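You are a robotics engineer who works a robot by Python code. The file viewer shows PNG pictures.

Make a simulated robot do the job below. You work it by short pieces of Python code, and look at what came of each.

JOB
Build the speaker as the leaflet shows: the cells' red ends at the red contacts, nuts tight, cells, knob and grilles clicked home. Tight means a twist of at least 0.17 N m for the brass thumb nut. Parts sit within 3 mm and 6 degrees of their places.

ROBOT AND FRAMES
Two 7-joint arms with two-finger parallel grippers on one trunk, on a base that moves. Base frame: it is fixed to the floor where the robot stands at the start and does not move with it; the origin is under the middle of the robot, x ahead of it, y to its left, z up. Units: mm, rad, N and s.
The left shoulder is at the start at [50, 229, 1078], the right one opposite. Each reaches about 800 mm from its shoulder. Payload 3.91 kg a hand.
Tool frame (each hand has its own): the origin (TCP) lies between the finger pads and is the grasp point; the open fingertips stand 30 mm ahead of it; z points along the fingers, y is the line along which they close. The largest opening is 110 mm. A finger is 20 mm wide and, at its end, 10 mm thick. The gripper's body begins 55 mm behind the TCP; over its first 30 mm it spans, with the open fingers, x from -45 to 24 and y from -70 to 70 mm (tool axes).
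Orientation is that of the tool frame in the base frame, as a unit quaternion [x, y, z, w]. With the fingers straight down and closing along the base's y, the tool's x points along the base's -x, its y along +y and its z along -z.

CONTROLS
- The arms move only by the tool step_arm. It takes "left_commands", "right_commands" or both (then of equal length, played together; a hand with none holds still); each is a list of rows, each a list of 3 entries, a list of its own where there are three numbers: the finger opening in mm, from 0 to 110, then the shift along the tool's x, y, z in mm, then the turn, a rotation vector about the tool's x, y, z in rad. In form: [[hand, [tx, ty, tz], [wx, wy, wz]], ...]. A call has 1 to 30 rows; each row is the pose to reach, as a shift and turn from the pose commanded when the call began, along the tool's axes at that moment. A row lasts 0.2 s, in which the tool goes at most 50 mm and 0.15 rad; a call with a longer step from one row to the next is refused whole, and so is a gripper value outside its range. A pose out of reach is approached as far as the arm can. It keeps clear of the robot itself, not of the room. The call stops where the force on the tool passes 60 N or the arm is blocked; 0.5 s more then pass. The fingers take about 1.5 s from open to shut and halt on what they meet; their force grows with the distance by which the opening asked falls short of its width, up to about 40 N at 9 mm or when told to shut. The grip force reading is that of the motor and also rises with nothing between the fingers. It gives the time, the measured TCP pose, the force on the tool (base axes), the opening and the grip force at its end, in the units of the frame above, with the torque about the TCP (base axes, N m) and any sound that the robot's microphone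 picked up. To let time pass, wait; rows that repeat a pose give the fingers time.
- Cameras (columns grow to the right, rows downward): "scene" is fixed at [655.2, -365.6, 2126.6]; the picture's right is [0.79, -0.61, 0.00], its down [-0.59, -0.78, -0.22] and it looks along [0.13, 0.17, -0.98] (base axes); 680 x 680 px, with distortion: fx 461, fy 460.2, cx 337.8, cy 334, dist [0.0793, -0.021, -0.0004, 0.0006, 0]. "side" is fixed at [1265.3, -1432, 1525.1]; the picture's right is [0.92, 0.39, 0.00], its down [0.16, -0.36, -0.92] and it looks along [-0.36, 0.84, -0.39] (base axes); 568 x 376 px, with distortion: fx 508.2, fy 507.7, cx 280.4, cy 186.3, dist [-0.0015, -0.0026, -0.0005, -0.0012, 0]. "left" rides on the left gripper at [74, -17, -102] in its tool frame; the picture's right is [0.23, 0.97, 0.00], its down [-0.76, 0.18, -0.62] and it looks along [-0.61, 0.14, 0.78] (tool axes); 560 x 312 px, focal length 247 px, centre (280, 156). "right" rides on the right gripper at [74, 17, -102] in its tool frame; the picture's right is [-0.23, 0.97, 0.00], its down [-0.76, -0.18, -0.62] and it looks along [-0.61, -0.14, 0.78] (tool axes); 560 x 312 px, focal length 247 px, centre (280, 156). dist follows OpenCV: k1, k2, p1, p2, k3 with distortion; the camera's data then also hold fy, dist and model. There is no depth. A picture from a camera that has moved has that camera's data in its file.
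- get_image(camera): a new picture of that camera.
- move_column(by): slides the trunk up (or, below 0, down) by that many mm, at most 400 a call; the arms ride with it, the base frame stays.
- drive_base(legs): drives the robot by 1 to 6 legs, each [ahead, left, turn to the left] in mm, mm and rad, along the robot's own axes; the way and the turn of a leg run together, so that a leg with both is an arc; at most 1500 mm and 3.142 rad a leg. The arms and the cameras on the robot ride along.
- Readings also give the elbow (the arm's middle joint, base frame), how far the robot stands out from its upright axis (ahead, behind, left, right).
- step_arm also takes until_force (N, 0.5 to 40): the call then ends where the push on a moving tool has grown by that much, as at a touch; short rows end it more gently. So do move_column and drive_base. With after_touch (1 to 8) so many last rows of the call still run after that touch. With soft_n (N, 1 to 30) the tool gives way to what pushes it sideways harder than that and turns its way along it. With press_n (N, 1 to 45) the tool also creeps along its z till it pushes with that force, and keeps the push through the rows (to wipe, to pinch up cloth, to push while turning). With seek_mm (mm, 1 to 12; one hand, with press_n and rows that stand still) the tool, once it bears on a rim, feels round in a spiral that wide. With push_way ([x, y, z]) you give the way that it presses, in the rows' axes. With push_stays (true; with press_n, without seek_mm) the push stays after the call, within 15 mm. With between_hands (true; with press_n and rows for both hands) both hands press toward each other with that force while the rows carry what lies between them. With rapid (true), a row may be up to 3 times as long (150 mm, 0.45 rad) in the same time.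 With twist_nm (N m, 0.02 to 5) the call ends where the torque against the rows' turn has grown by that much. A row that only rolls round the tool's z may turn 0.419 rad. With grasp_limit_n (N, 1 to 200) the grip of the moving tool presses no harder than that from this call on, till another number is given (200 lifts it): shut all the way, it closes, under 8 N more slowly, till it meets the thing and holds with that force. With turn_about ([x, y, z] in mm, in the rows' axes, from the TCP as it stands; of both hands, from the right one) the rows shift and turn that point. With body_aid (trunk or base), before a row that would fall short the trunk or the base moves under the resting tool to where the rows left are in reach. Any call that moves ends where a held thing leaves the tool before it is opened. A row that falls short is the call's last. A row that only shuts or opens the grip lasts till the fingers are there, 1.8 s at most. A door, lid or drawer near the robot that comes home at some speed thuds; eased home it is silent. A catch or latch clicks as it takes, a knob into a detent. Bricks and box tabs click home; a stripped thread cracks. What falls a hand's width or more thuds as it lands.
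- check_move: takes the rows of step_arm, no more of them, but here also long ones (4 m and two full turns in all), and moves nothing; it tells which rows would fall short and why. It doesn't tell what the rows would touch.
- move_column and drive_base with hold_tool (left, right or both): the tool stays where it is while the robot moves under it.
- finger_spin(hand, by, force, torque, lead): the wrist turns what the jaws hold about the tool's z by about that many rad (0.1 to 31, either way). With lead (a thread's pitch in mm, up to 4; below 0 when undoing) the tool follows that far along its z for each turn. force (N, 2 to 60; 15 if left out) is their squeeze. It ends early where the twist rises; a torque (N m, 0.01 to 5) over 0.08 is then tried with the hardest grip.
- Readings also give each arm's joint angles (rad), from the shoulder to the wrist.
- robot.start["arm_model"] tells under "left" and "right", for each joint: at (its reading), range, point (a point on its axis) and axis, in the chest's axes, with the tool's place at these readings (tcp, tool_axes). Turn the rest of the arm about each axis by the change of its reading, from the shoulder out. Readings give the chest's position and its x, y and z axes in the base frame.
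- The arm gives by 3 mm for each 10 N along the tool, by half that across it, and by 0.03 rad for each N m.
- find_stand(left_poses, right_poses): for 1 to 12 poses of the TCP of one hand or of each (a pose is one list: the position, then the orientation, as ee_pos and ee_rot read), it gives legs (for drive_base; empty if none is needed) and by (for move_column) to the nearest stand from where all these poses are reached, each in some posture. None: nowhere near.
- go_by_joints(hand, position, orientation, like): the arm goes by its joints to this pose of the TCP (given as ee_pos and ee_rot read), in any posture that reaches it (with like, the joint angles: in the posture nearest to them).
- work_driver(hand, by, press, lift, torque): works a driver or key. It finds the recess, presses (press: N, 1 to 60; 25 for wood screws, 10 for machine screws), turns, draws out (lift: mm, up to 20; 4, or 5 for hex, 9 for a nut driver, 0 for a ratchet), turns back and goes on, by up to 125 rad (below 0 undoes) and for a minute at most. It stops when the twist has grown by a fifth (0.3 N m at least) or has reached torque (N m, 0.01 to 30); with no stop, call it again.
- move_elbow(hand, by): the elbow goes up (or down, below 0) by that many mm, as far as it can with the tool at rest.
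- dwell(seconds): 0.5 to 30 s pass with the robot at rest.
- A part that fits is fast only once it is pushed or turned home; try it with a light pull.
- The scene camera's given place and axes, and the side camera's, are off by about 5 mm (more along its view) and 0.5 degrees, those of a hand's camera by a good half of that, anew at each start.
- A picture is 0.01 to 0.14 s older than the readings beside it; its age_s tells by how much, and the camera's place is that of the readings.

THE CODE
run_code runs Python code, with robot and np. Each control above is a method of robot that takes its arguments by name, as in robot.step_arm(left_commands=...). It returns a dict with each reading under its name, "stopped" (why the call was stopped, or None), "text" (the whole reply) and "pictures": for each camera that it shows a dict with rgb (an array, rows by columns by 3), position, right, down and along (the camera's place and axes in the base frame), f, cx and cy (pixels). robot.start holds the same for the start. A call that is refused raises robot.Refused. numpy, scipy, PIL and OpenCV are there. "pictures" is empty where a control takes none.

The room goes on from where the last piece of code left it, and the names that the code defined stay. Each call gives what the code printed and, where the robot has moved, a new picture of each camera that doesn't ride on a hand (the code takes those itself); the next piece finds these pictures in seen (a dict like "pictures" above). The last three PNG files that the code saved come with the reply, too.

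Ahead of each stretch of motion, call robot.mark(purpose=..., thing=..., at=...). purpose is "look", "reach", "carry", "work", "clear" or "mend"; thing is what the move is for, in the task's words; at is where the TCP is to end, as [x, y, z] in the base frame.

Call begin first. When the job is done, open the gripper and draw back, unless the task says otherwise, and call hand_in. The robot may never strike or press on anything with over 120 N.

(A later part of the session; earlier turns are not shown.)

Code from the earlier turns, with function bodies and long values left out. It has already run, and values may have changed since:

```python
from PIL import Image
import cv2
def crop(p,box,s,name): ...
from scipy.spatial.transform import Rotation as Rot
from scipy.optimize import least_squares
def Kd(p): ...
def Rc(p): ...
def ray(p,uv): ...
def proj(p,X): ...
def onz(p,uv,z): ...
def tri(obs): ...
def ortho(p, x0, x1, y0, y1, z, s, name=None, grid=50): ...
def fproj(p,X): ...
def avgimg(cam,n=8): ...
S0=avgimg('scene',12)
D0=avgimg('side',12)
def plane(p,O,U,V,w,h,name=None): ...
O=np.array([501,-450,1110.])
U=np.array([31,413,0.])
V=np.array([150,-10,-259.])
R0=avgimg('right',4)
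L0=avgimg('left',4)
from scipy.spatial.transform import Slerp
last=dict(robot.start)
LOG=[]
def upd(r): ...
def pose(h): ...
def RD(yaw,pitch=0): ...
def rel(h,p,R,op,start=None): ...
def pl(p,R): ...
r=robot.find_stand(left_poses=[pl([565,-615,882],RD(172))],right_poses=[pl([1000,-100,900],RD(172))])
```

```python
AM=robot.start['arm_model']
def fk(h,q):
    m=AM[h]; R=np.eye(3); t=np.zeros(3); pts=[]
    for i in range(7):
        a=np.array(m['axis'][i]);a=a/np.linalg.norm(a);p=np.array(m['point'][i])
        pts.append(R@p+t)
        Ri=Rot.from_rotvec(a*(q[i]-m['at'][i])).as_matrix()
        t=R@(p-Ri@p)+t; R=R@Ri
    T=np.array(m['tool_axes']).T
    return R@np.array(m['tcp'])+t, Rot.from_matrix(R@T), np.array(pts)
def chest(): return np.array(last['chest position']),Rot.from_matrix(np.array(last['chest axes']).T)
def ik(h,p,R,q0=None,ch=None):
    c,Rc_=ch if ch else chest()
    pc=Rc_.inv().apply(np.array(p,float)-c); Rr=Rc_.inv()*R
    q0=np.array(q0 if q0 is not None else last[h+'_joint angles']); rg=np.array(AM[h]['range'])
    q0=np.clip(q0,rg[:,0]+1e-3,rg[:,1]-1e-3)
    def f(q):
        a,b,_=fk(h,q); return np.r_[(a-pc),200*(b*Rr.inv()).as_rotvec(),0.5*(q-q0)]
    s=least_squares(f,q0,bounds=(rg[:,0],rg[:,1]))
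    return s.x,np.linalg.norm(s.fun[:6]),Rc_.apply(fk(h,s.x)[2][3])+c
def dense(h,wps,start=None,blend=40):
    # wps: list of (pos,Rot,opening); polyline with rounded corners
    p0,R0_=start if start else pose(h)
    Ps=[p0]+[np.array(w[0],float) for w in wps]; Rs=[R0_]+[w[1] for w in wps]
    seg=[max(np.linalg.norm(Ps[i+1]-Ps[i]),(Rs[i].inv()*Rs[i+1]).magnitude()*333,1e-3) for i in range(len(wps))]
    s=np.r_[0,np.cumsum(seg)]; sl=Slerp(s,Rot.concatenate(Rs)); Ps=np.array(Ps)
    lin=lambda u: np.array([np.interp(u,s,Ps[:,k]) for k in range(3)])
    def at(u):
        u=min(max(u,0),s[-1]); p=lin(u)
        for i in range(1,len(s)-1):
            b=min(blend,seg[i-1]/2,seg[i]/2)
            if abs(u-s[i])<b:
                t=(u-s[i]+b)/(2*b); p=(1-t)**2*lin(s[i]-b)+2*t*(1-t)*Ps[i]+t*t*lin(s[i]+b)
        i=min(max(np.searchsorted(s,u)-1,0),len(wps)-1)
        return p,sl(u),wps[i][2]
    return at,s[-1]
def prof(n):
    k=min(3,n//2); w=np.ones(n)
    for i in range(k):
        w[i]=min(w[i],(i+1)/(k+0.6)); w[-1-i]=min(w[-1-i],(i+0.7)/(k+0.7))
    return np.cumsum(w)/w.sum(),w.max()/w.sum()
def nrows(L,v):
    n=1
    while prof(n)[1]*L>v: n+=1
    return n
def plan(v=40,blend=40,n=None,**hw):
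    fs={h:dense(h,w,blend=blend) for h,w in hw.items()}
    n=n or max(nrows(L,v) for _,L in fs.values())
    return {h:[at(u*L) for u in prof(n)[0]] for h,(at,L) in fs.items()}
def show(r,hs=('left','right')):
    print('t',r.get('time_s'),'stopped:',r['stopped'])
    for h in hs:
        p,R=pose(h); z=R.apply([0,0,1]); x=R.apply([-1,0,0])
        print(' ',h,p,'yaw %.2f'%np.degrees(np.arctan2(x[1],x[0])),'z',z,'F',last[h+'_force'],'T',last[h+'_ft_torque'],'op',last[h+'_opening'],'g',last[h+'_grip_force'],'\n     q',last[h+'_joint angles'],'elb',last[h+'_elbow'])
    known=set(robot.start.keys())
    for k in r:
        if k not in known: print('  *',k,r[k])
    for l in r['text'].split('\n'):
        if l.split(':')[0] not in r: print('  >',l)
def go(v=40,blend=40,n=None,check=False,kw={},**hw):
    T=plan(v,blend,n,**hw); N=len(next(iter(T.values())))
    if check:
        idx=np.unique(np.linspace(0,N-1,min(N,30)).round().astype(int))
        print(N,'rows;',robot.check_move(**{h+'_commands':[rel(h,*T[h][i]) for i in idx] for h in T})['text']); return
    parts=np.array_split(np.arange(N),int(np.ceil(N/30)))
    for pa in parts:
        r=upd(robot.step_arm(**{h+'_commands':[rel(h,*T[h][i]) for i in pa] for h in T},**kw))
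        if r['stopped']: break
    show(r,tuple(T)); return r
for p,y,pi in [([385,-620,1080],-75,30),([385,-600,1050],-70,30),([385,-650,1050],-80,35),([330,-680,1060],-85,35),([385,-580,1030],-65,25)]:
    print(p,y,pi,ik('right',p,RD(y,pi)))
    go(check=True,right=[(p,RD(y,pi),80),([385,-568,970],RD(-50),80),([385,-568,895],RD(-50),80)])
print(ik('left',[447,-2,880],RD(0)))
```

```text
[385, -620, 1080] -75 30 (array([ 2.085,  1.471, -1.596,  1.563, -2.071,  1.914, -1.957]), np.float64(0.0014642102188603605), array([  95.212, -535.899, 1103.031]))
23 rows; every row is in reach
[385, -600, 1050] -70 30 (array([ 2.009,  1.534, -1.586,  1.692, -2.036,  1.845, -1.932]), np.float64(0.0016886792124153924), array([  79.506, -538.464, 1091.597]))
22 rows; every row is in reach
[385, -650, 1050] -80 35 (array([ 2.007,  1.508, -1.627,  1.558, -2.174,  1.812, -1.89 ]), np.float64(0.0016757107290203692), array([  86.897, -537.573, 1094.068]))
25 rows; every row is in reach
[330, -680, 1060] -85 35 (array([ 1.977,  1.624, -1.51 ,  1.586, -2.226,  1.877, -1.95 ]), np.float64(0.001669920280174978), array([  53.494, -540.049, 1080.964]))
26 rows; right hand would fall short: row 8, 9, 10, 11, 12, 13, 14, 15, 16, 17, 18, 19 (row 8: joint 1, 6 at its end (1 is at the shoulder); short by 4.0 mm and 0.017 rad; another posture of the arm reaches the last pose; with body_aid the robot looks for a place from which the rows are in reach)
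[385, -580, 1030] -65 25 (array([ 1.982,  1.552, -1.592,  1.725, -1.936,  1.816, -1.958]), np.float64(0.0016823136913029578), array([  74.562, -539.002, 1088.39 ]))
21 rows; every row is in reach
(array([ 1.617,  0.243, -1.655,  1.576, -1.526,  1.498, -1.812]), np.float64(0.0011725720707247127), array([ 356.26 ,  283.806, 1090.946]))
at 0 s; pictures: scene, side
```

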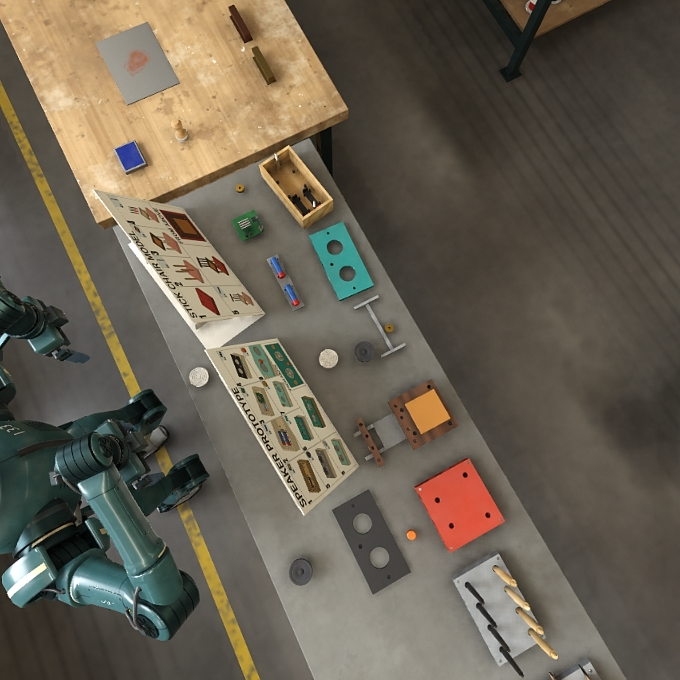

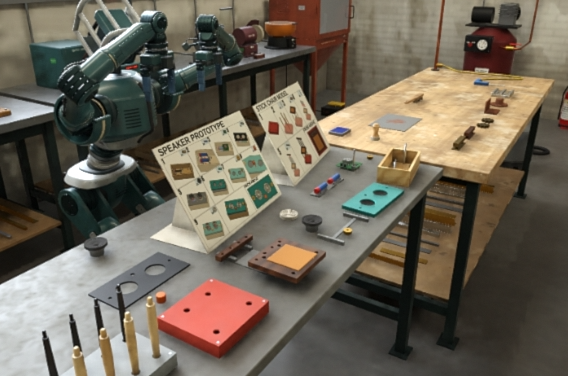

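```python
IM={}
def snap(name,cam,n=4):
    p=avgimg(cam,n); p['cam']=cam
    if cam in('left','right'): p['tcp']=pose(cam); p['op']=last[cam+'_opening']; p['q']=list(last[cam+'_joint angles']); p['chest']=chest()
    IM[name]=p; return p
def big(p,name,s=2.4): crop(p,(0,0,p['rgb'].shape[1],p['rgb'].shape[0]),s,name)
def mount(p):
    t,R=p['tcp']; return R.inv().apply(np.array(p['position'])-t),(R.inv()*Rot.from_matrix(Rc(p).T)).as_rotvec()
for h,p in(('left',L0),('right',R0)):
    p['cam']=h;p['tcp']=pose(h);p['op']=last[h+'_opening'];p['q']=list(last[h+'_joint angles']);p['chest']=chest();IM[h[0].upper()+'0']=p;print(mount(p))
robot.mark(purpose='reach',thing='grille (left hand) and driver (right hand)',at=[445,-2,945])
r=go(left=[([445,-2,945],RD(-3),80)],right=[([360,-480,1060],RD(-38),80),([384,-567,965],RD(-50),80)],blend=100)
for n,c in(('L1','left'),('R1','right')):
    big(snap(n,c),n+'.png');print(mount(IM[n]))
print(r['text'])
```

```text
(array([  72.236,  -18.062, -103.364]), array([-0.568, -0.449,  1.287]))
(array([  74.2,   16.8, -103.8]), array([-0.479, -0.602,  1.724]))
t 3.7 stopped: None
  left [446.2  -1.6 945.4] yaw -2.86 z [ 0.002  0.004 -1.   ] F [0.1, -0.3, 0.0] T [0.01, -0.03, -0.01] op 80.0 g 0.1 
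     q [1.808, 0.236, -1.688, 1.56, -1.342, 1.515, -1.888] elb [348.6, 281.9, 1146.5]
  right [ 384.3 -565.4  965.5] yaw -50.05 z [-0.005  0.004 -1.   ] F [0.8, 0.0, -0.2] T [-0.01, -0.01, -0.02] op 79.9 g 0.0 
     q [2.276, 1.482, -2.096, 1.459, -1.527, 1.758, -2.302] elb [91.1, -536.5, 1099.7]
  * left joints allow a turn about the tool's z of [1.047, -5.411]
  * right joints allow a turn about the tool's z of [5.236, -0.698]
(array([  75.023,  -17.171, -101.313]), array([-0.566, -0.451,  1.289]))
(array([  74.952,   16.637, -101.843]), array([-0.481, -0.602,  1.724]))
time_s: 3.7
left_ee_pos: [446.2, -1.6, 945.4]
left_ee_rot: [0.025, 1.0, 0.002, 0.001]
left_force: [0.1, -0.3, 0.0]
left_ft_torque: [0.01, -0.03, -0.01]
left_opening: 80.0
left_grip_force: 0.1
left_joint angles: [1.808, 0.236, -1.688, 1.56, -1.342, 1.515, -1.888]
left_elbow: [348.6, 281.9, 1146.5]
right_ee_pos: [384.3, -565.4, 965.5]
right_ee_rot: [0.423, 0.906, 0.001, -0.003]
right_force: [0.8, 0.0, -0.2]
right_ft_torque: [-0.01, -0.01, -0.02]
right_opening: 79.9
right_grip_force: 0.0
right_joint angles: [2.276, 1.482, -2.096, 1.459, -1.527, 1.758, -2.302]
right_elbow: [91.1, -536.5, 1099.7]
left joints allow a turn about the tool's z of: [1.047, -5.411]
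right joints allow a turn about the tool's z of: [5.236, -0.698]
trunk travel left (down, up): [-298.0, 205.0]
robot x, y, heading: [2.6, 0.4, -0.002]
stands out: [492.0, 295.0, 340.0, 620.0]
chest position: [0.8, -0.4, 1078.3]
chest axes: [[1.0, 0.0, 0.0001], [0.0, 1.0, 0.0], [-0.0001, 0.0, 1.0]]
at 4 s; pictures: scene, side, L1.png, R1.png
```

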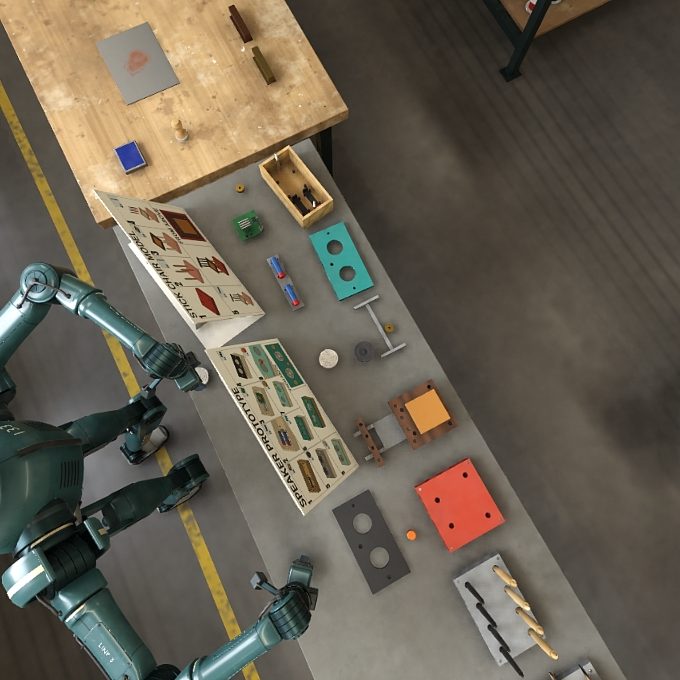

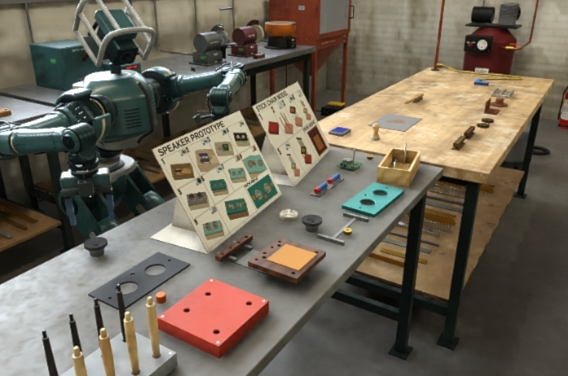

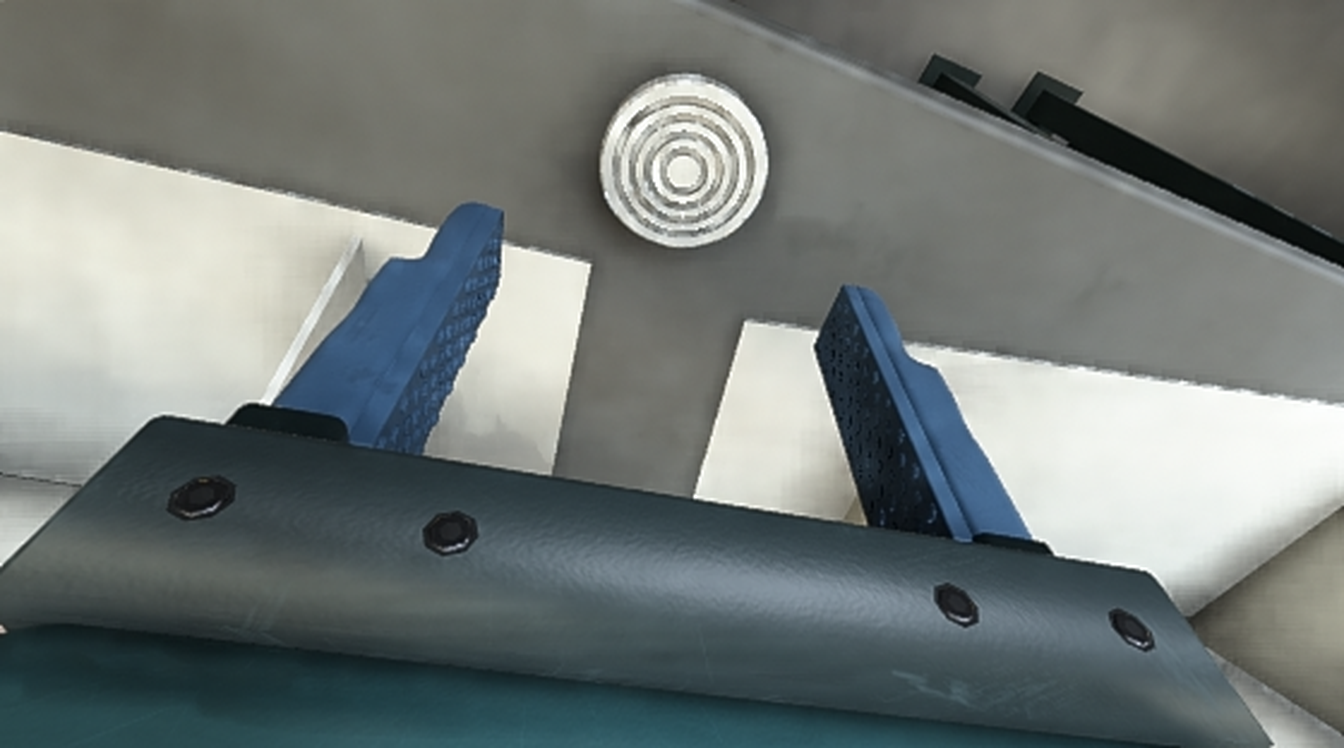

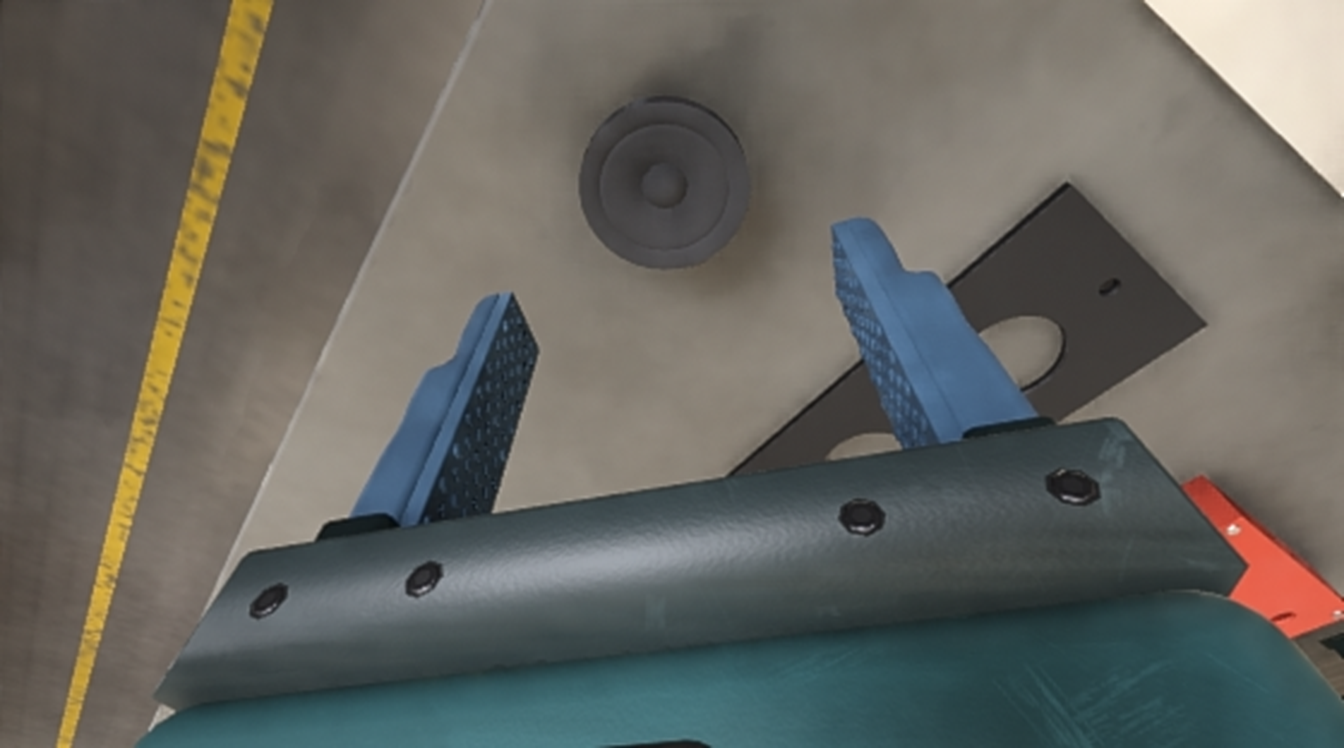

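```python
MNT={'left':np.array([74,-17,-102.]),'right':np.array([74,17,-102.])}
for n in('L0','L1','R0','R1'):
    p=IM[n];h=p['cam'];a,b,_=fk(h,p['q']);c,Rc_=p['chest']
    print(n,'read',p['tcp'][0],'fk',Rc_.apply(a)+c,'cam',np.array(p['position'])-p['tcp'][1].apply(MNT[h]),((Rc_*b).inv()*p['tcp'][1]).as_rotvec())
    print(p['tcp'][1].inv().apply([p['right'],p['down'],p['along']]).round(4).tolist())
def zoom(p,c,w,s,name=None,pts=None,curves=None,hgt=None,gain=None):
    hgt=hgt or w
    x0=int(c[0]-w/2);y0=int(c[1]-hgt/2)
    im=np.array(Image.fromarray(p['rgb']).crop((x0,y0,x0+w,y0+hgt)).resize((w*s,hgt*s),Image.BICUBIC))
    if gain: im=(255*(im/255.)**gain).astype(np.uint8)
    f=lambda uv:((np.array(uv,float).reshape(-1,2)-[x0,y0]+.5)*s-.5)
    st=10 if w<=130 else 20
    for x in range((x0//st+1)*st,x0+w,st):
        X=int(f([x,0])[0,0]);cv2.line(im,(X,0),(X,6),(255,255,0),1);cv2.putText(im,str(x),(X-10,18),0,.38,(255,255,0),1)
    for y in range((y0//st+1)*st,y0+hgt,st):
        Y=int(f([0,y])[0,1]);cv2.line(im,(0,Y),(6,Y),(255,255,0),1);cv2.putText(im,str(y),(8,Y+4),0,.38,(255,255,0),1)
    for cv_ in curves or []: cv2.polylines(im,[(f(cv_)*16).round().astype(np.int32)],False,(0,255,0),1,cv2.LINE_AA,4)
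    if pts is not None:
        for q in f(pts): cv2.circle(im,tuple(int(v) for v in (q*16).round()),24,(255,0,255),-1,cv2.LINE_AA,4)
    if name: Image.fromarray(im).save(name)
    return im
def tile(ims,name,cols=None):
    cols=cols or len(ims);H=max(i.shape[0] for i in ims);W=max(i.shape[1] for i in ims);rows=-(-len(ims)//cols)
    out=np.zeros((rows*H,cols*W,3),np.uint8)
    for k,i in enumerate(ims): out[k//cols*H:k//cols*H+i.shape[0],k%cols*W:k%cols*W+i.shape[1]]=i
    Image.fromarray(out).save(name)
for nm,ns in(('a.png',('L0','L1')),('b.png',('R0','R1'))):
    ims=[]
    for n in ns:
        p=IM[n];t,R=p['tcp'];t=np.array(p['position'])-R.apply(MNT[p['cam']])
        for sg in(-1,1):
            c=fproj(p,R.apply([[10,sg*p['op']/2,-20],[10,sg*p['op']/2,30],[-10,sg*p['op']/2,30],[-10,sg*p['op']/2,-20]])+t)
            ims.append(zoom(p,c[1:3].mean(0)+[0,10],64,7,curves=[c],gain=.7))
    tile(ims,nm,2)
```

```text
L0 read [ 311.9  163.8 1152.3] fk [ 313.018  163.404 1152.361] cam [ 313.666  162.744 1153.666] [ 0.002  0.    -0.001]
[[0.228, 0.9737, -0.0005], [-0.7618, 0.1779, -0.6229], [-0.6064, 0.1425, 0.7823]]
L1 read [446.2  -1.6 945.4] fk [447.087  -1.972 945.648] cam [445.171  -1.717 944.71 ] [-0.002  0.001 -0.001]
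[[0.2257, 0.9742, 0.0007], [-0.7622, 0.1771, -0.6227], [-0.6067, 0.14, 0.7824]]
R0 read [ 320.4 -149.3 1185.8] fk [ 320.179 -149.067 1186.967] cam [ 320.2 -149.5 1187.6] [-0.001  0.001  0.001]
[[-0.2277, 0.9737, -0.0007], [-0.7613, -0.1785, -0.6232], [-0.6069, -0.1414, 0.782]]
R1 read [ 384.3 -565.4  965.5] fk [ 384.657 -565.966  965.194] cam [ 383.41  -564.903  965.349] [ 0.002 -0.001 -0.   ]
[[-0.2267, 0.9739, -0.002], [-0.7609, -0.1784, -0.6238], [-0.608, -0.1398, 0.7815]]
at 4 s; pictures: a.png, b.png
```

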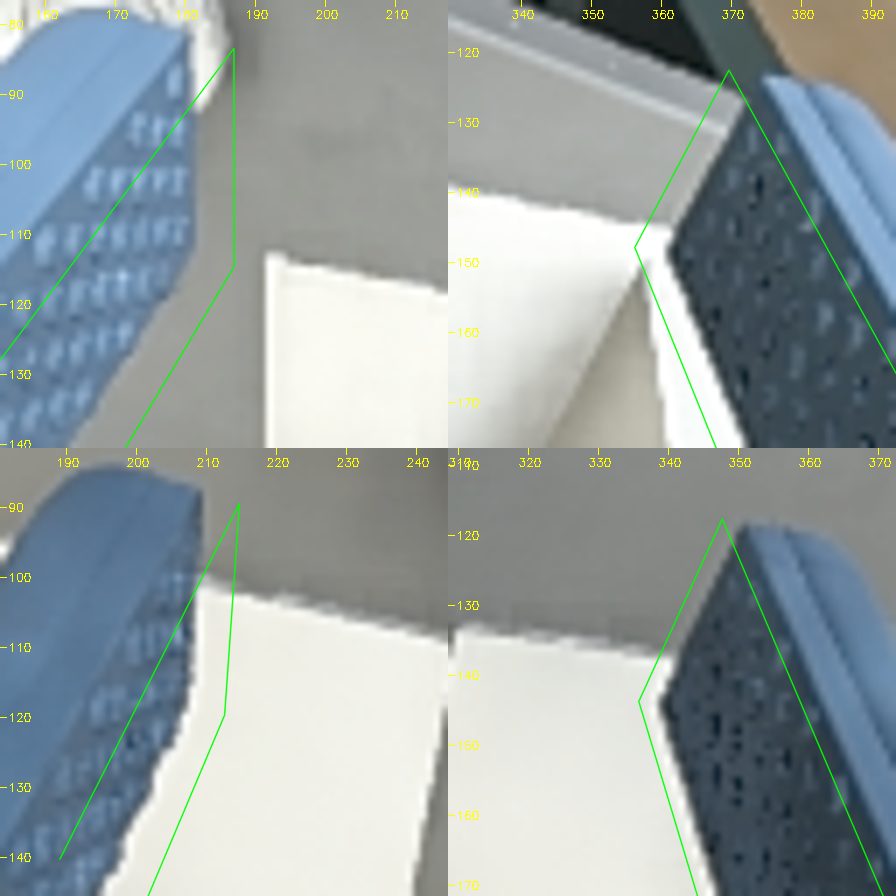

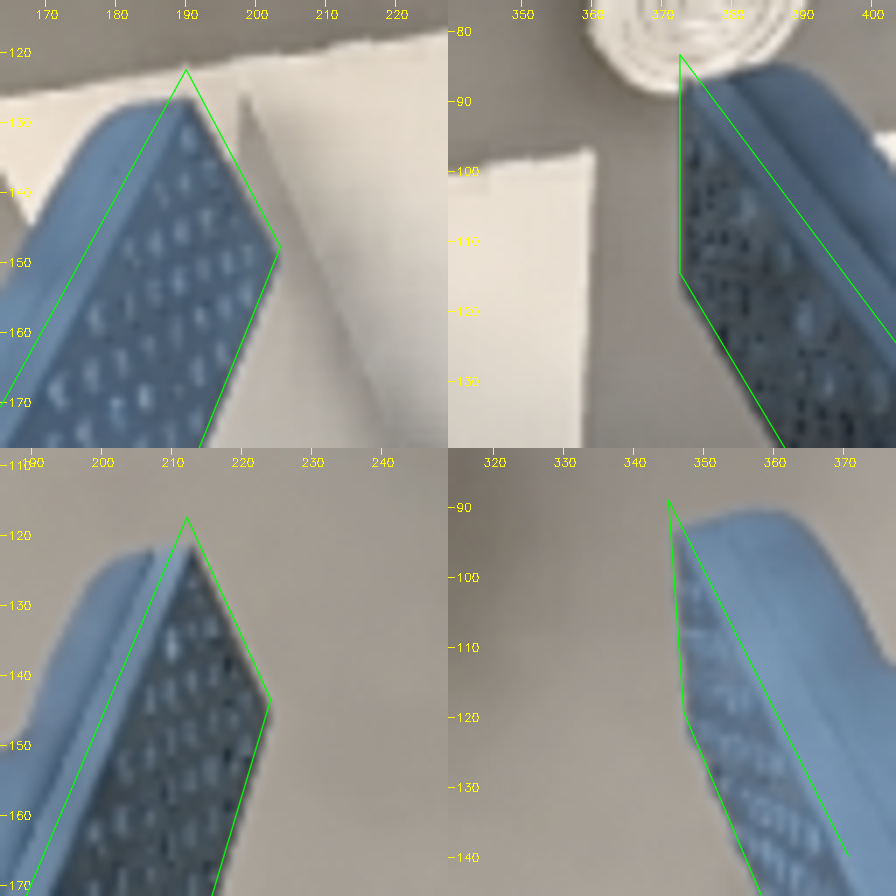

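```python
from scipy.ndimage import map_coordinates,gaussian_filter1d
def orth(M): U,_,Vt=np.linalg.svd(np.array(M)); return U@Vt
MR={'left':orth([[0.2272,0.9738,0],[-0.7615,0.1779,-0.6231],[-0.6070,0.1412,0.7821]]),'right':orth([[-0.2272,0.9738,0],[-0.7615,-0.1779,-0.6231],[-0.6070,-0.1412,0.7821]])}
PR={}
def par(n,v,s): v=np.array(v,float).ravel(); PR[n]=dict(v=v.copy(),m=v.copy(),s=np.broadcast_to(np.array(s,float),v.shape).copy())
V_=lambda n:PR[n]['v']
for c in('left','right'): par(c,np.zeros(6),[3,3,6,.006,.006,.006])
for c in('scene','side'): par(c,np.zeros(6),[5,5,12,.01,.01,.01])
def fused(p):
    h=p['cam'];a,b,_=fk(h,p['q']);c,Rc_=p['chest']
    R=Rot.concatenate([p['tcp'][1],Rc_*b,Rot.from_matrix(Rc(p).T@MR[h])]).mean()
    return (p['tcp'][0]+Rc_.apply(a)+c+np.array(p['position'])-R.apply(MNT[h]))/3,R.as_matrix()
rod=lambda w:cv2.Rodrigues(np.array(w,float))[0]
def toolT(n):
    p=IM[n]
    if 'fz' not in p: p['fz']=fused(p); par('p_'+n,np.zeros(6),[.4,.4,.4,.0009,.0009,.0009])
    d=V_('p_'+n); return p['fz'][0]+d[:3],rod(d[3:])@p['fz'][1]
def cam(n,tool=False):
    p=IM[n];h=p['cam'];d=V_(h);q={k:p[k] for k in('f','cx','cy','fy','dist','rgb') if k in p}
    if h in MR:
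        o=MNT[h]+MR[h].T@d[:3];M=rod(d[3:])@MR[h]
        if not tool: t,R=toolT(n);o=R@o+t;M=M@R.T
    else: M0=Rc(p);o=np.array(p['position'])+M0.T@d[:3];M=rod(d[3:])@M0
    q.update(position=o,right=M[0],down=M[1],along=M[2]);return q
S0['cam']='scene';D0['cam']='side';IM['S0']=S0;IM['D0']=D0
def circ(c,r,a0=0,a1=360,n=36):
    a=np.radians(np.linspace(a0,a1,n)); return np.array(c)+r*np.stack([np.cos(a),np.sin(a),0*a],1)
def line(a,b,n=10,m=0.08): return np.array(a,float)+np.linspace(m,1-m,n)[:,None]*(np.array(b,float)-np.array(a,float))
def edge(n,fn,tool=False,rng=3,thr=5,sig=.4,pol=0,off=(0,0)):
    c=cam(n,tool);uv=fproj(c,fn())+off;t=np.gradient(uv,axis=0);t/=np.linalg.norm(t,axis=1)[:,None]+1e-9;nr=np.stack([t[:,1],-t[:,0]],1)
    ss=np.arange(-rng-1.5,rng+1.51,.125);Q=uv[:,None,:]+ss[None,:,None]*nr[:,None,:]
    im=c['rgb'].astype(np.float32);pr=0
    for o in(-.7,0,.7):
        QQ=(Q+o*t[:,None,:]).astype(np.float32);pr=pr+cv2.remap(im,QQ[...,0],QQ[...,1],cv2.INTER_CUBIC)/3
    g=gaussian_filter1d(pr,4,axis=1,order=1)*8;gm=np.linalg.norm(g,axis=2)
    if pol: gm=gm*(g.sum(2)*pol>0)
    gm[:,np.abs(ss)>rng]=0;k=gm.argmax(1);H,W=im.shape[:2]
    ok=(gm.max(1)>thr)&(np.abs(ss[k])<rng-.2)&(uv[:,0]>2)&(uv[:,1]>2)&(uv[:,0]<W-3)&(uv[:,1]<H-3)
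    if IM[n]['cam'] in MR and tool!='finger':
        mk=handmask(n);ok&=~mk[np.clip(uv[:,1].round().astype(int),0,H-1),np.clip(uv[:,0].round().astype(int),0,W-1)]
    return dict(n=n,fn=fn,tool=bool(tool),idx=np.where(ok)[0],uv=(uv+ss[k][:,None]*nr)[ok],nr=nr[ok],sig=sig)
def handmask(n):
    p=IM[n];c=cam(n,True);m=np.zeros(p['rgb'].shape[:2],np.uint8);o=p['op']/2
    bx=[[(x,s*y,z) for x in(-10,10) for y in(o,o+t_) for z in(z0,z1)] for s in(-1,1) for t_,z0,z1 in((10,30,-55),(19,6,-55))]
    bx.append([(x,y,z) for x in(-45,24) for y in(-70,70) for z in(-55,-85)])
    for b in bx: cv2.fillConvexPoly(m,cv2.convexHull(np.clip(fproj(c,b),-3000,3000).round().astype(np.int32)),1)
    return cv2.dilate(m,np.ones((5,5),np.uint8))>0
def point(n,fn,uv,tool=False,sig=.4):
    return dict(n=n,fn=lambda:np.array([fn(),fn()]),tool=tool,idx=np.arange(2),uv=np.array([uv,uv],float),nr=np.eye(2),sig=sig)
def resid(obs):
    cs={};out=[]
    for o in obs:
        k=(o['n'],o['tool'])
        if k not in cs: cs[k]=cam(*k)
        out.append(((fproj(cs[k],o['fn']()[o['idx']])-o['uv'])*o['nr']).sum(1))
    return out
def solve(obs,names,verbose=True):
    for o in obs:
        if IM[o['n']]['cam'] in MR: toolT(o['n'])
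    sz=np.cumsum([0]+[len(V_(n)) for n in names]);m=np.concatenate([PR[n]['m'] for n in names]);s=np.concatenate([PR[n]['s'] for n in names])
    sg=np.concatenate([np.full(len(o['idx']),o['sig']) for o in obs])
    def f(x):
        v=m+x*s
        for i,n in enumerate(names): PR[n]['v']=v[sz[i]:sz[i+1]]
        r=np.concatenate(resid(obs))/sg
        return np.r_[np.sign(r)*1.5*np.sqrt(np.log1p((r/1.5)**2)) if rob else r,x]
    x=(np.concatenate([V_(n) for n in names])-m)/s
    rob=False;x=least_squares(f,x,method='lm',max_nfev=6*(len(x)+1)).x
    rob=True;so=least_squares(f,x,method='lm',max_nfev=15*(len(x)+1));f(so.x)
    sd=np.sqrt(np.diag(np.linalg.inv(so.jac.T@so.jac)))*s
    if verbose:
        r=np.concatenate(resid(obs));print('n',len(r),'median |res| %.2f rms %.2f'%(np.median(abs(r)),np.sqrt((r**2).mean())))
        for i,n in enumerate(names):
            if not n.startswith('p_') or verbose==2: print(' ',n,V_(n).round(4).tolist(),'+-',sd[sz[i]:sz[i+1]].round(3).tolist())
def view(obs,n,c=None,w=120,s=5,name=None,hgt=None,gain=None,extra=[]):
    os_=[o for o in obs if o['n']==n];cv_=[fproj(cam(n,o['tool']),o['fn']()) for o in os_]
    pts=np.concatenate([o['uv'] for o in os_]) if os_ else None
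    if c is None: c=(pts.min(0)+pts.max(0))/2
    return zoom(IM[n],c,w,s,name,pts,cv_+[fproj(cam(n),e) for e in extra],hgt,gain)
par('pad',[10,30,0],[.3,.3,.2])
def padpt(n,sg,sx,dz=0,dy=0): w,z,o=V_('pad'); return np.array([sx*w,sg*(round(IM[n]['op'])/2+o+dy),z-dz])
init=[('L0',-1,1,(180,80.4)),('L0',-1,-1,(180.4,112)),('L0',1,1,(374.5,123)),('L0',1,-1,(360.7,148.3)),('L1',-1,1,(209.3,87.3)),('L1',-1,-1,(207.5,118)),('L1',1,1,(351,118.3)),('L1',1,-1,(338.6,144)),
('R0',-1,1,(190.5,126.3)),('R0',-1,-1,(203.5,149)),('R0',1,1,(373,87)),('R0',1,-1,(372.7,117)),('R1',-1,1,(213,121.3)),('R1',-1,-1,(224.2,145)),('R1',1,1,(345.8,93)),('R1',1,-1,(347.5,122))]
solve([point(n,lambda n=n,a=a,b=b:padpt(n,a,b),uv,True,.7) for n,a,b,uv in init],['left','right','pad'])
def fingerobs(n):
    o=[]
    for sg in(-1,1):
        o.append(edge(n,lambda sg=sg:line(padpt(n,sg,1),padpt(n,sg,-1),8,.15),'finger',1.8))
        for sx in(-1,1): o.append(edge(n,lambda sg=sg,sx=sx:line(padpt(n,sg,sx),padpt(n,sg,sx,45),12),'finger',1.8))
    return o
FO=sum([fingerobs(n) for n in('L0','L1','R0','R1')],[])
solve(FO,['left','right','pad'])
tile([view(FO,n,(280,135),300,4,hgt=130) for n in('L1','R1')],'a.png',1)
scr={'L1':[(83.5,207),(187,222),(398,251.5),(471,261)],'R1':[(111,249.5),(176,240.5),(358.5,215),(446.5,202)]}
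tile([zoom(IM[n],u,36,7,gain=.6) for n in scr for u in scr[n]],'b.png',4)
```

```text
n 32 median |res| 0.21 rms 0.29
  left [0.2034, -0.9111, 8.6812, 0.0, -0.0012, 0.003] +- [0.885, 0.845, 0.735, 0.006, 0.005, 0.003]
  right [0.046, -1.603, -0.5678, -0.0, 0.0004, 0.0011] +- [0.932, 0.893, 0.794, 0.006, 0.005, 0.003]
  pad [9.5527, 29.9685, 0.0847] +- [0.121, 0.298, 0.189]
n 252 median |res| 0.10 rms 0.30
  left [0.4726, -0.8863, 6.4442, 0.0023, 0.0009, 0.0047] +- [0.287, 0.392, 0.372, 0.003, 0.002, 0.001]
  right [-0.1951, -1.2114, -2.1974, -0.0004, -0.0002, -0.003] +- [0.312, 0.457, 0.384, 0.003, 0.002, 0.001]
  pad [9.6616, 29.9786, 0.5654] +- [0.034, 0.298, 0.093]
at 4 s; pictures: a.png, b.png
```

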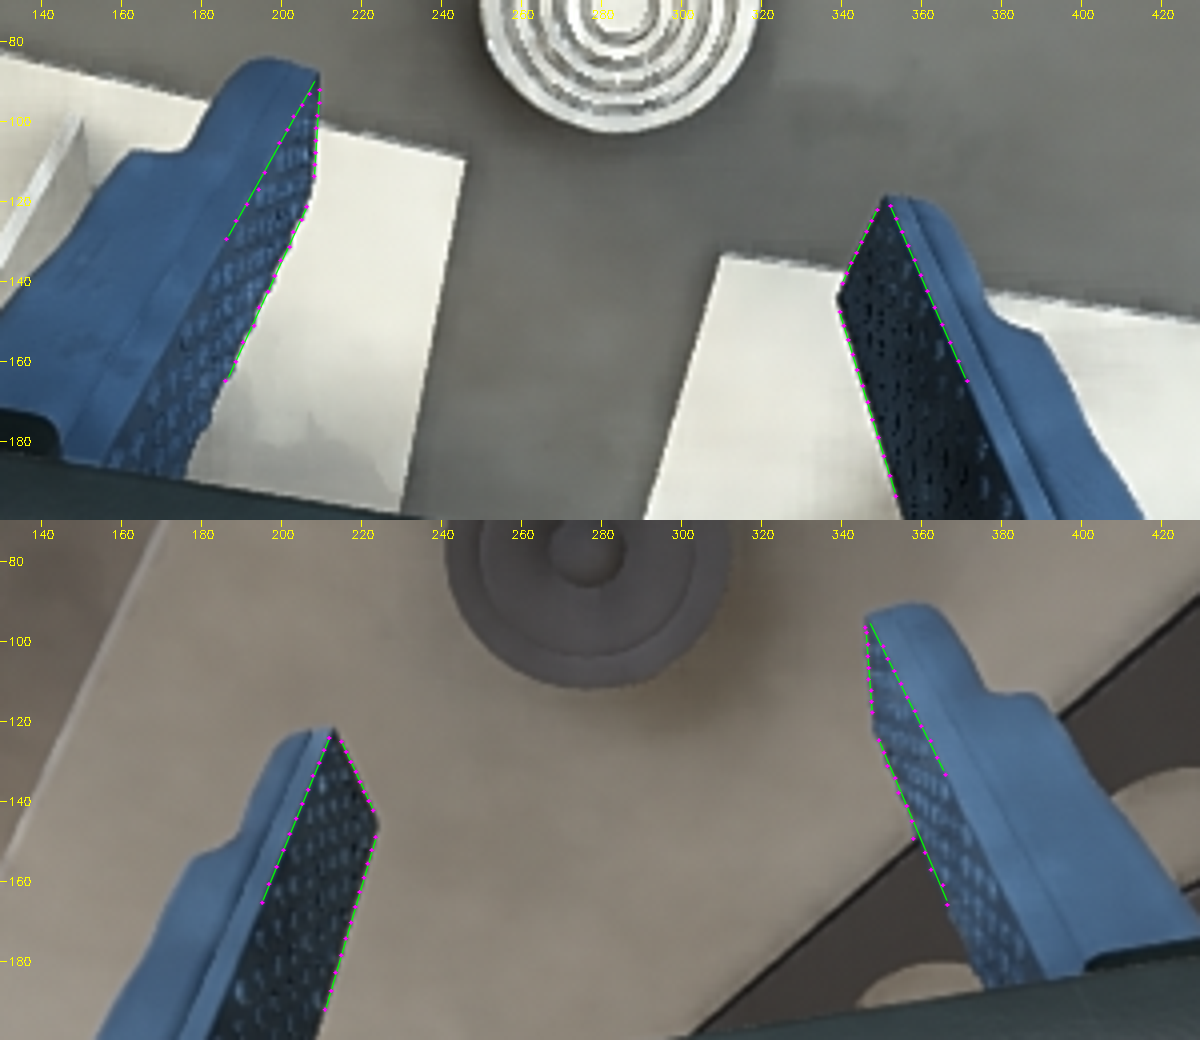

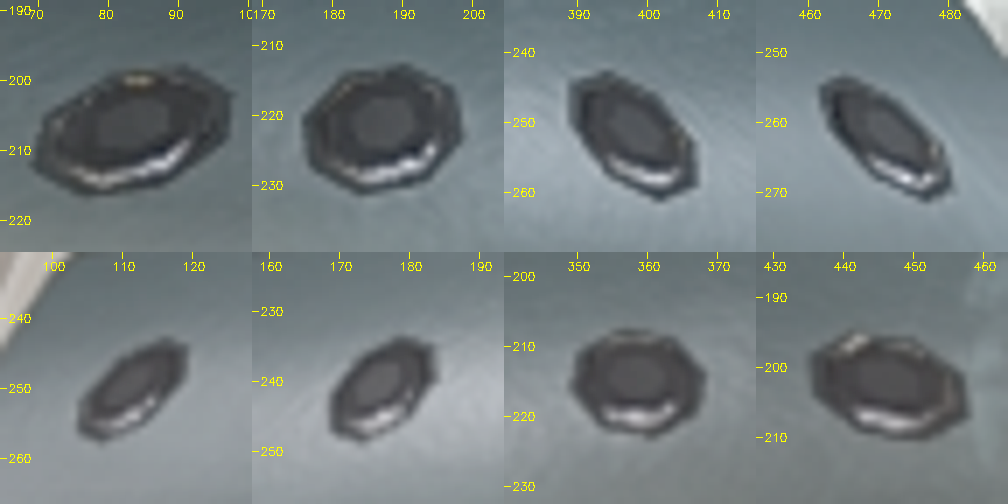

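```python
scr={'L1':[(83.7,206.3),(187.4,221.3),(398.0,251.1),(471.0,261.4)],'R1':[(111.4,249.4),(176.1,240.1),(358.6,214.4),(446.4,201.9)]}
par('scr',[24,52,30,-70],[3,9,9,9])
def scrpt(i): x,a,b,z=V_('scr'); return np.array([x,[-a,-b,b,a][i],z])
SO=[point(n,lambda i=i:scrpt(i),scr[n][i],True,.25) for n in scr for i in range(4)]
for o in FO:o['sig']=.7
solve(FO+SO,['left','right','pad','scr'])
g=tri([(cam('L1'),(284.3,71.3)),(cam('R0'),(376,73.5))]);print(g)
d=tri([(cam('R1'),(276.5,77)),(cam('R0'),(75.5,113.5))]);print(d)
print(tri([(cam('L1'),(245.7,109.7)),(cam('L0'),(156.5,99)),(cam('R0'),(360,97))]),tri([(cam('L1'),(309.7,133)),(cam('L0'),(191.7,113))]))
par('gr2',list(g[0])+[27],10);par('dr2',list(d[0])+[27,20,0],10)
par('baf',[565,-615,853,-8,110,55],[20,20,10,10,10,10])
def Rz(a): a=np.radians(a);return np.array([[np.cos(a),-np.sin(a),0],[np.sin(a),np.cos(a),0],[0,0,1]])
def loc(n,P_): v=V_(n);return np.array(P_,float)@Rz(v[3]).T+v[:3]
def rect(n,i,dz=0,k=14):
    v=V_(n);c=np.array([[1,1],[-1,1],[-1,-1],[1,-1],[1,1]])*[v[5],v[4]];return loc(n,line([*c[i],dz],[*c[i+1],dz],k,.04))
ex={'gr2':lambda:[circ(V_('gr2')[:3],V_('gr2')[3])],'dr2':lambda:[circ(V_('dr2')[:3],V_('dr2')[3])],'baf':lambda:[rect('baf',i) for i in range(4)]}
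tile([view([],n,fproj(cam(n),V_(k)[:3])[0],w,400//w,extra=ex[k]()) for k,n,w in[('gr2','L1',100),('gr2','R0',50),('gr2','S0',40),('dr2','R1',100),('dr2','R0',50),('dr2','D0',40),('baf','R1',200),('baf','S0',130),('baf','D0',130)]],'a.png',3)
```

```text
n 268 median |res| 0.13 rms 0.31
  left [0.4634, -0.8657, 7.0362, 0.001, 0.0008, 0.0051] +- [0.217, 0.411, 0.464, 0.003, 0.001, 0.001]
  right [-0.3703, -1.2837, -1.7683, -0.0003, -0.0013, -0.0003] +- [0.234, 0.435, 0.485, 0.003, 0.002, 0.001]
  pad [9.6346, 29.9688, 0.3953] +- [0.054, 0.298, 0.131]
  scr [22.8578, 45.7047, 25.0711, -63.2299] +- [0.36, 0.3, 0.173, 0.462]
(array([443.455,   2.068, 843.258]), [0.7893839722135184, 0.7893839722134914])
(array([ 379.671, -563.643,  870.265]), [0.058312909090811195, 0.05831290909077087])
(array([487.274, -25.896, 836.615]), [0.660136011625523, 0.060424554272420286, 0.6001070797137995]) (array([499.203,  37.649, 840.718]), [0.350972556564799, 0.3509725565648791])
at 4 s; pictures: a.png
```

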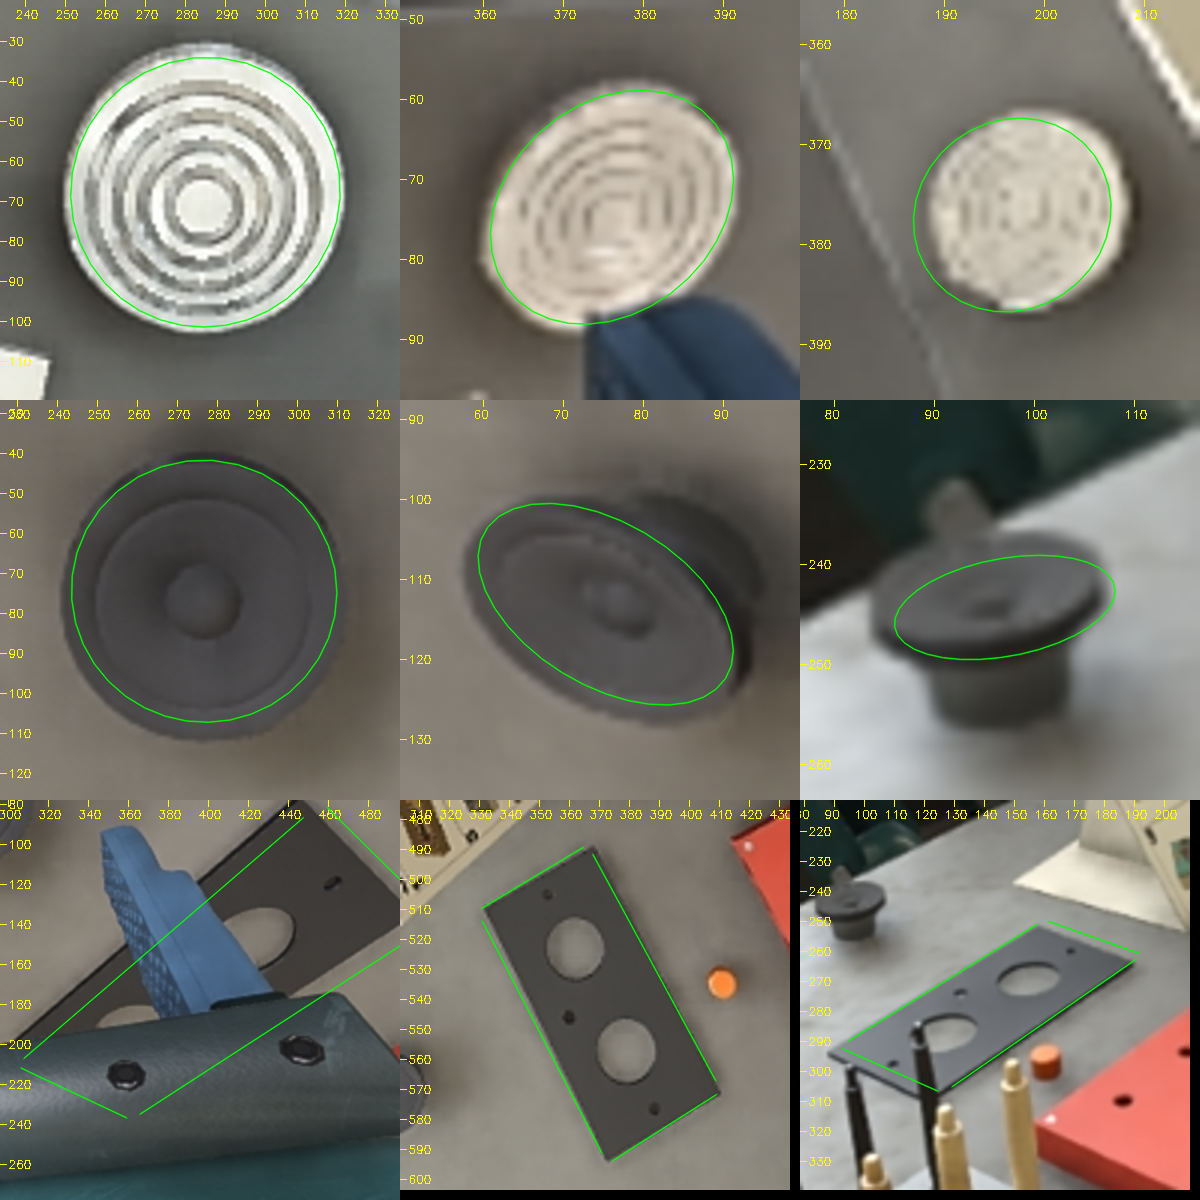

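```python
def align(n,fns,mo=4,tool=False):
    c=cam(n,tool);uv=[];nr=[]
    for fn in fns:
        u=fproj(c,fn());t=np.gradient(u,axis=0);t/=np.linalg.norm(t,axis=1)[:,None]+1e-9;uv.append(u);nr.append(np.stack([t[:,1],-t[:,0]],1))
    uv=np.concatenate(uv);nr=np.concatenate(nr);im=cv2.GaussianBlur(c['rgb'].astype(np.float32),(0,0),.7);H,W=im.shape[:2]
    ok=(uv[:,0]>mo)&(uv[:,1]>mo)&(uv[:,0]<W-mo-1)&(uv[:,1]<H-mo-1);uv=uv[ok];nr=nr[ok]
    if IM[n]['cam'] in MR: ok=~handmask(n)[uv[:,1].astype(int),uv[:,0].astype(int)];uv=uv[ok];nr=nr[ok]
    o=np.stack(np.meshgrid(np.arange(-mo,mo+.1,.5),np.arange(-mo,mo+.1,.5)),-1).reshape(-1,2)
    S=lambda Q:cv2.remap(im,Q[...,0].astype(np.float32),Q[...,1].astype(np.float32),cv2.INTER_LINEAR)
    sc=np.sqrt(np.linalg.norm(S(uv+o[:,None]+nr)-S(uv+o[:,None]-nr),axis=2)).sum(1);return o[sc.argmax()]
def edges(n,fns,mo=0,**k):
    off=align(n,fns,mo,bool(k.get('tool',False))) if mo else (0,0)
    return [o for o in[edge(n,f,off=off,**k) for f in fns] if len(o['idx'])]
def azim(n,c,tool=False): d=np.array(c[:2])-cam(n,tool)['position'][:2];return np.degrees(np.arctan2(d[1],d[0]))
def disc(n,k,shape,tool=False,N=18):
    # silhouette of a disc: far half of the top rim, near half of the lower rim. k: centre of top; shape: radius, thickness
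    a=azim(n,V_(k),tool)
    return [lambda:circ(V_(k)[:3],V_(shape)[0],a-85,a+85,N),lambda:circ(V_(k)[:3]-[0,0,V_(shape)[1]],V_(shape)[0],a+95,a+265,N)]
par('gr2',[443.4,2,845],10);par('grS',[28,2.5],[3,.5]);par('dr2',[380.5,-564,870],10);par('drS',[29,3],[3,.5])
par('baf',[562,-612,841,-8,110,55],[20,20,10,10,10,10]);par('bafS',[44,23.5,93,3.5,33,4,3],[3,3,3,1,3,1,.3])
def plate(n,k,S,sg=-1,tool=False,small=True):
    cl=(cam(n,tool)['position']-V_(k)[:3])@Rz(V_(k)[3]);v=V_(k)
    vis=[cl[1]>v[4],cl[0]<-v[5],cl[1]<-v[4],cl[0]>v[5]]
    fs=[lambda i=i:rect(k,i,-V_(S)[6] if vis[i] else 0) for i in range(4)]
    hs=[(lambda s=s:(0,s*V_(S)[0],V_(S)[1]),12) for s in(-1,1)]
    if small: hs+=[(lambda s=s:(0,s*V_(S)[2],V_(S)[3]),5) for s in(-1,1)]+[(lambda:(sg*V_(S)[4],0,V_(S)[5]),5)]
    for h,N in hs:
        a=np.degrees(np.arctan2(h()[1]-cl[1],h()[0]-cl[0]))
        fs.append(lambda h=h,a=a,N=N:loc(k,circ([*h()[:2],0],h()[2],a+105,a+255,N)))
        if N>5: fs.append(lambda h=h,a=a,N=N:loc(k,circ([*h()[:2],-V_(S)[6]],h()[2],a-75,a+75,N)))
    return fs
PT={'f1':{'L1':(245.7,109.7),'L0':(156.5,99),'R0':(360.3,97)},'f2':{'L1':(309.7,133),'L0':(191.5,112.7)},'f3':{'R0':(158.5,127),'D0':(150.5,237.3)}}
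PO=[]
for k,ob in PT.items():
    par(k,tri([(cam(n),u) for n,u in ob.items()])[0],30);PO+=[point(n,lambda k=k:V_(k),u,sig=.5) for n,u in ob.items()]
for it in range(3):
    mo=5 if it<2 else 0;EO=[]
    for n in('L1','L0','R0','S0'):EO+=edges(n,disc(n,'gr2','grS'),mo,rng=2)
    for n in('R1','S0'):EO+=edges(n,disc(n,'dr2','drS'),mo,rng=2,thr=3)
    EO+=edges('R0',disc('R0','dr2','drS')[:1],0,rng=2,thr=3)
    for n in('R1','R0','S0','D0'):EO+=edges(n,plate(n,'baf','bafS',small=n in('R1','S0')),mo,rng=2.5)
    solve(FO+SO+PO+EO,['left','right','scene','side','pad','scr','gr2','grS','dr2','drS','baf','bafS','p_L0','p_L1','p_R0','p_R1']+list(PT),verbose=it==2)
tile([view(EO,n,fproj(cam(n),V_(k)[:3])[0],w,400//w) for k,n,w in[('gr2','L1',100),('gr2','R0',50),('baf','R0',130),('dr2','R1',100),('dr2','R0',50),('dr2','S0',40),('baf','R1',200),('baf','S0',130),('baf','D0',130)]],'a.png',3)
```

```text
n 812 median |res| 0.13 rms 0.32
  left [0.383, -0.759, 6.8625, 0.0005, 0.0003, 0.0053] +- [0.16, 0.295, 0.452, 0.002, 0.001, 0.001]
  right [-0.2608, -1.1324, -1.9631, -0.0014, -0.0005, -0.0008] +- [0.149, 0.291, 0.47, 0.002, 0.001, 0.001]
  scene [1.6192, 0.7542, -3.9168, 0.0014, 0.0057, -0.0002] +- [4.395, 4.207, 2.062, 0.003, 0.003, 0.002]
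  side [-0.3032, 0.0465, 8.6286, 0.0039, -0.0007, 0.0023] +- [4.013, 3.968, 4.202, 0.003, 0.003, 0.003]
  pad [9.6453, 29.9784, 0.4596] +- [0.054, 0.298, 0.126]
  scr [22.7389, 45.8479, 25.152, -63.3049] +- [0.256, 0.223, 0.129, 0.434]
  gr2 [441.2678, 0.8069, 850.5644] +- [0.577, 0.312, 1.066]
  grS [26.9044, 1.9472] +- [0.13, 0.437]
  dr2 [380.3533, -564.363, 873.0188] +- [0.438, 0.6, 1.013]
  drS [29.1512, 3.3088] +- [0.138, 0.445]
  baf [560.4271, -618.6757, 842.7749, -9.4161, 110.1528, 55.1426] +- [0.667, 0.68, 0.904, 0.095, 0.28, 0.173]
  bafS [45.0145, 24.3521, 94.0341, 3.8542, 30.7309, 4.7771, 3.1994] +- [0.167, 0.122, 0.355, 0.222, 0.7, 0.443, 0.214]
  f1 [487.0315, -25.9387, 837.6037] +- [1.466, 0.57, 2.479]
  f2 [499.4406, 37.2738, 840.3576] +- [1.439, 0.625, 2.188]
  f3 [456.2672, -445.4231, 840.6496] +- [1.235, 1.297, 1.519]
at 4 s; pictures: a.png
```

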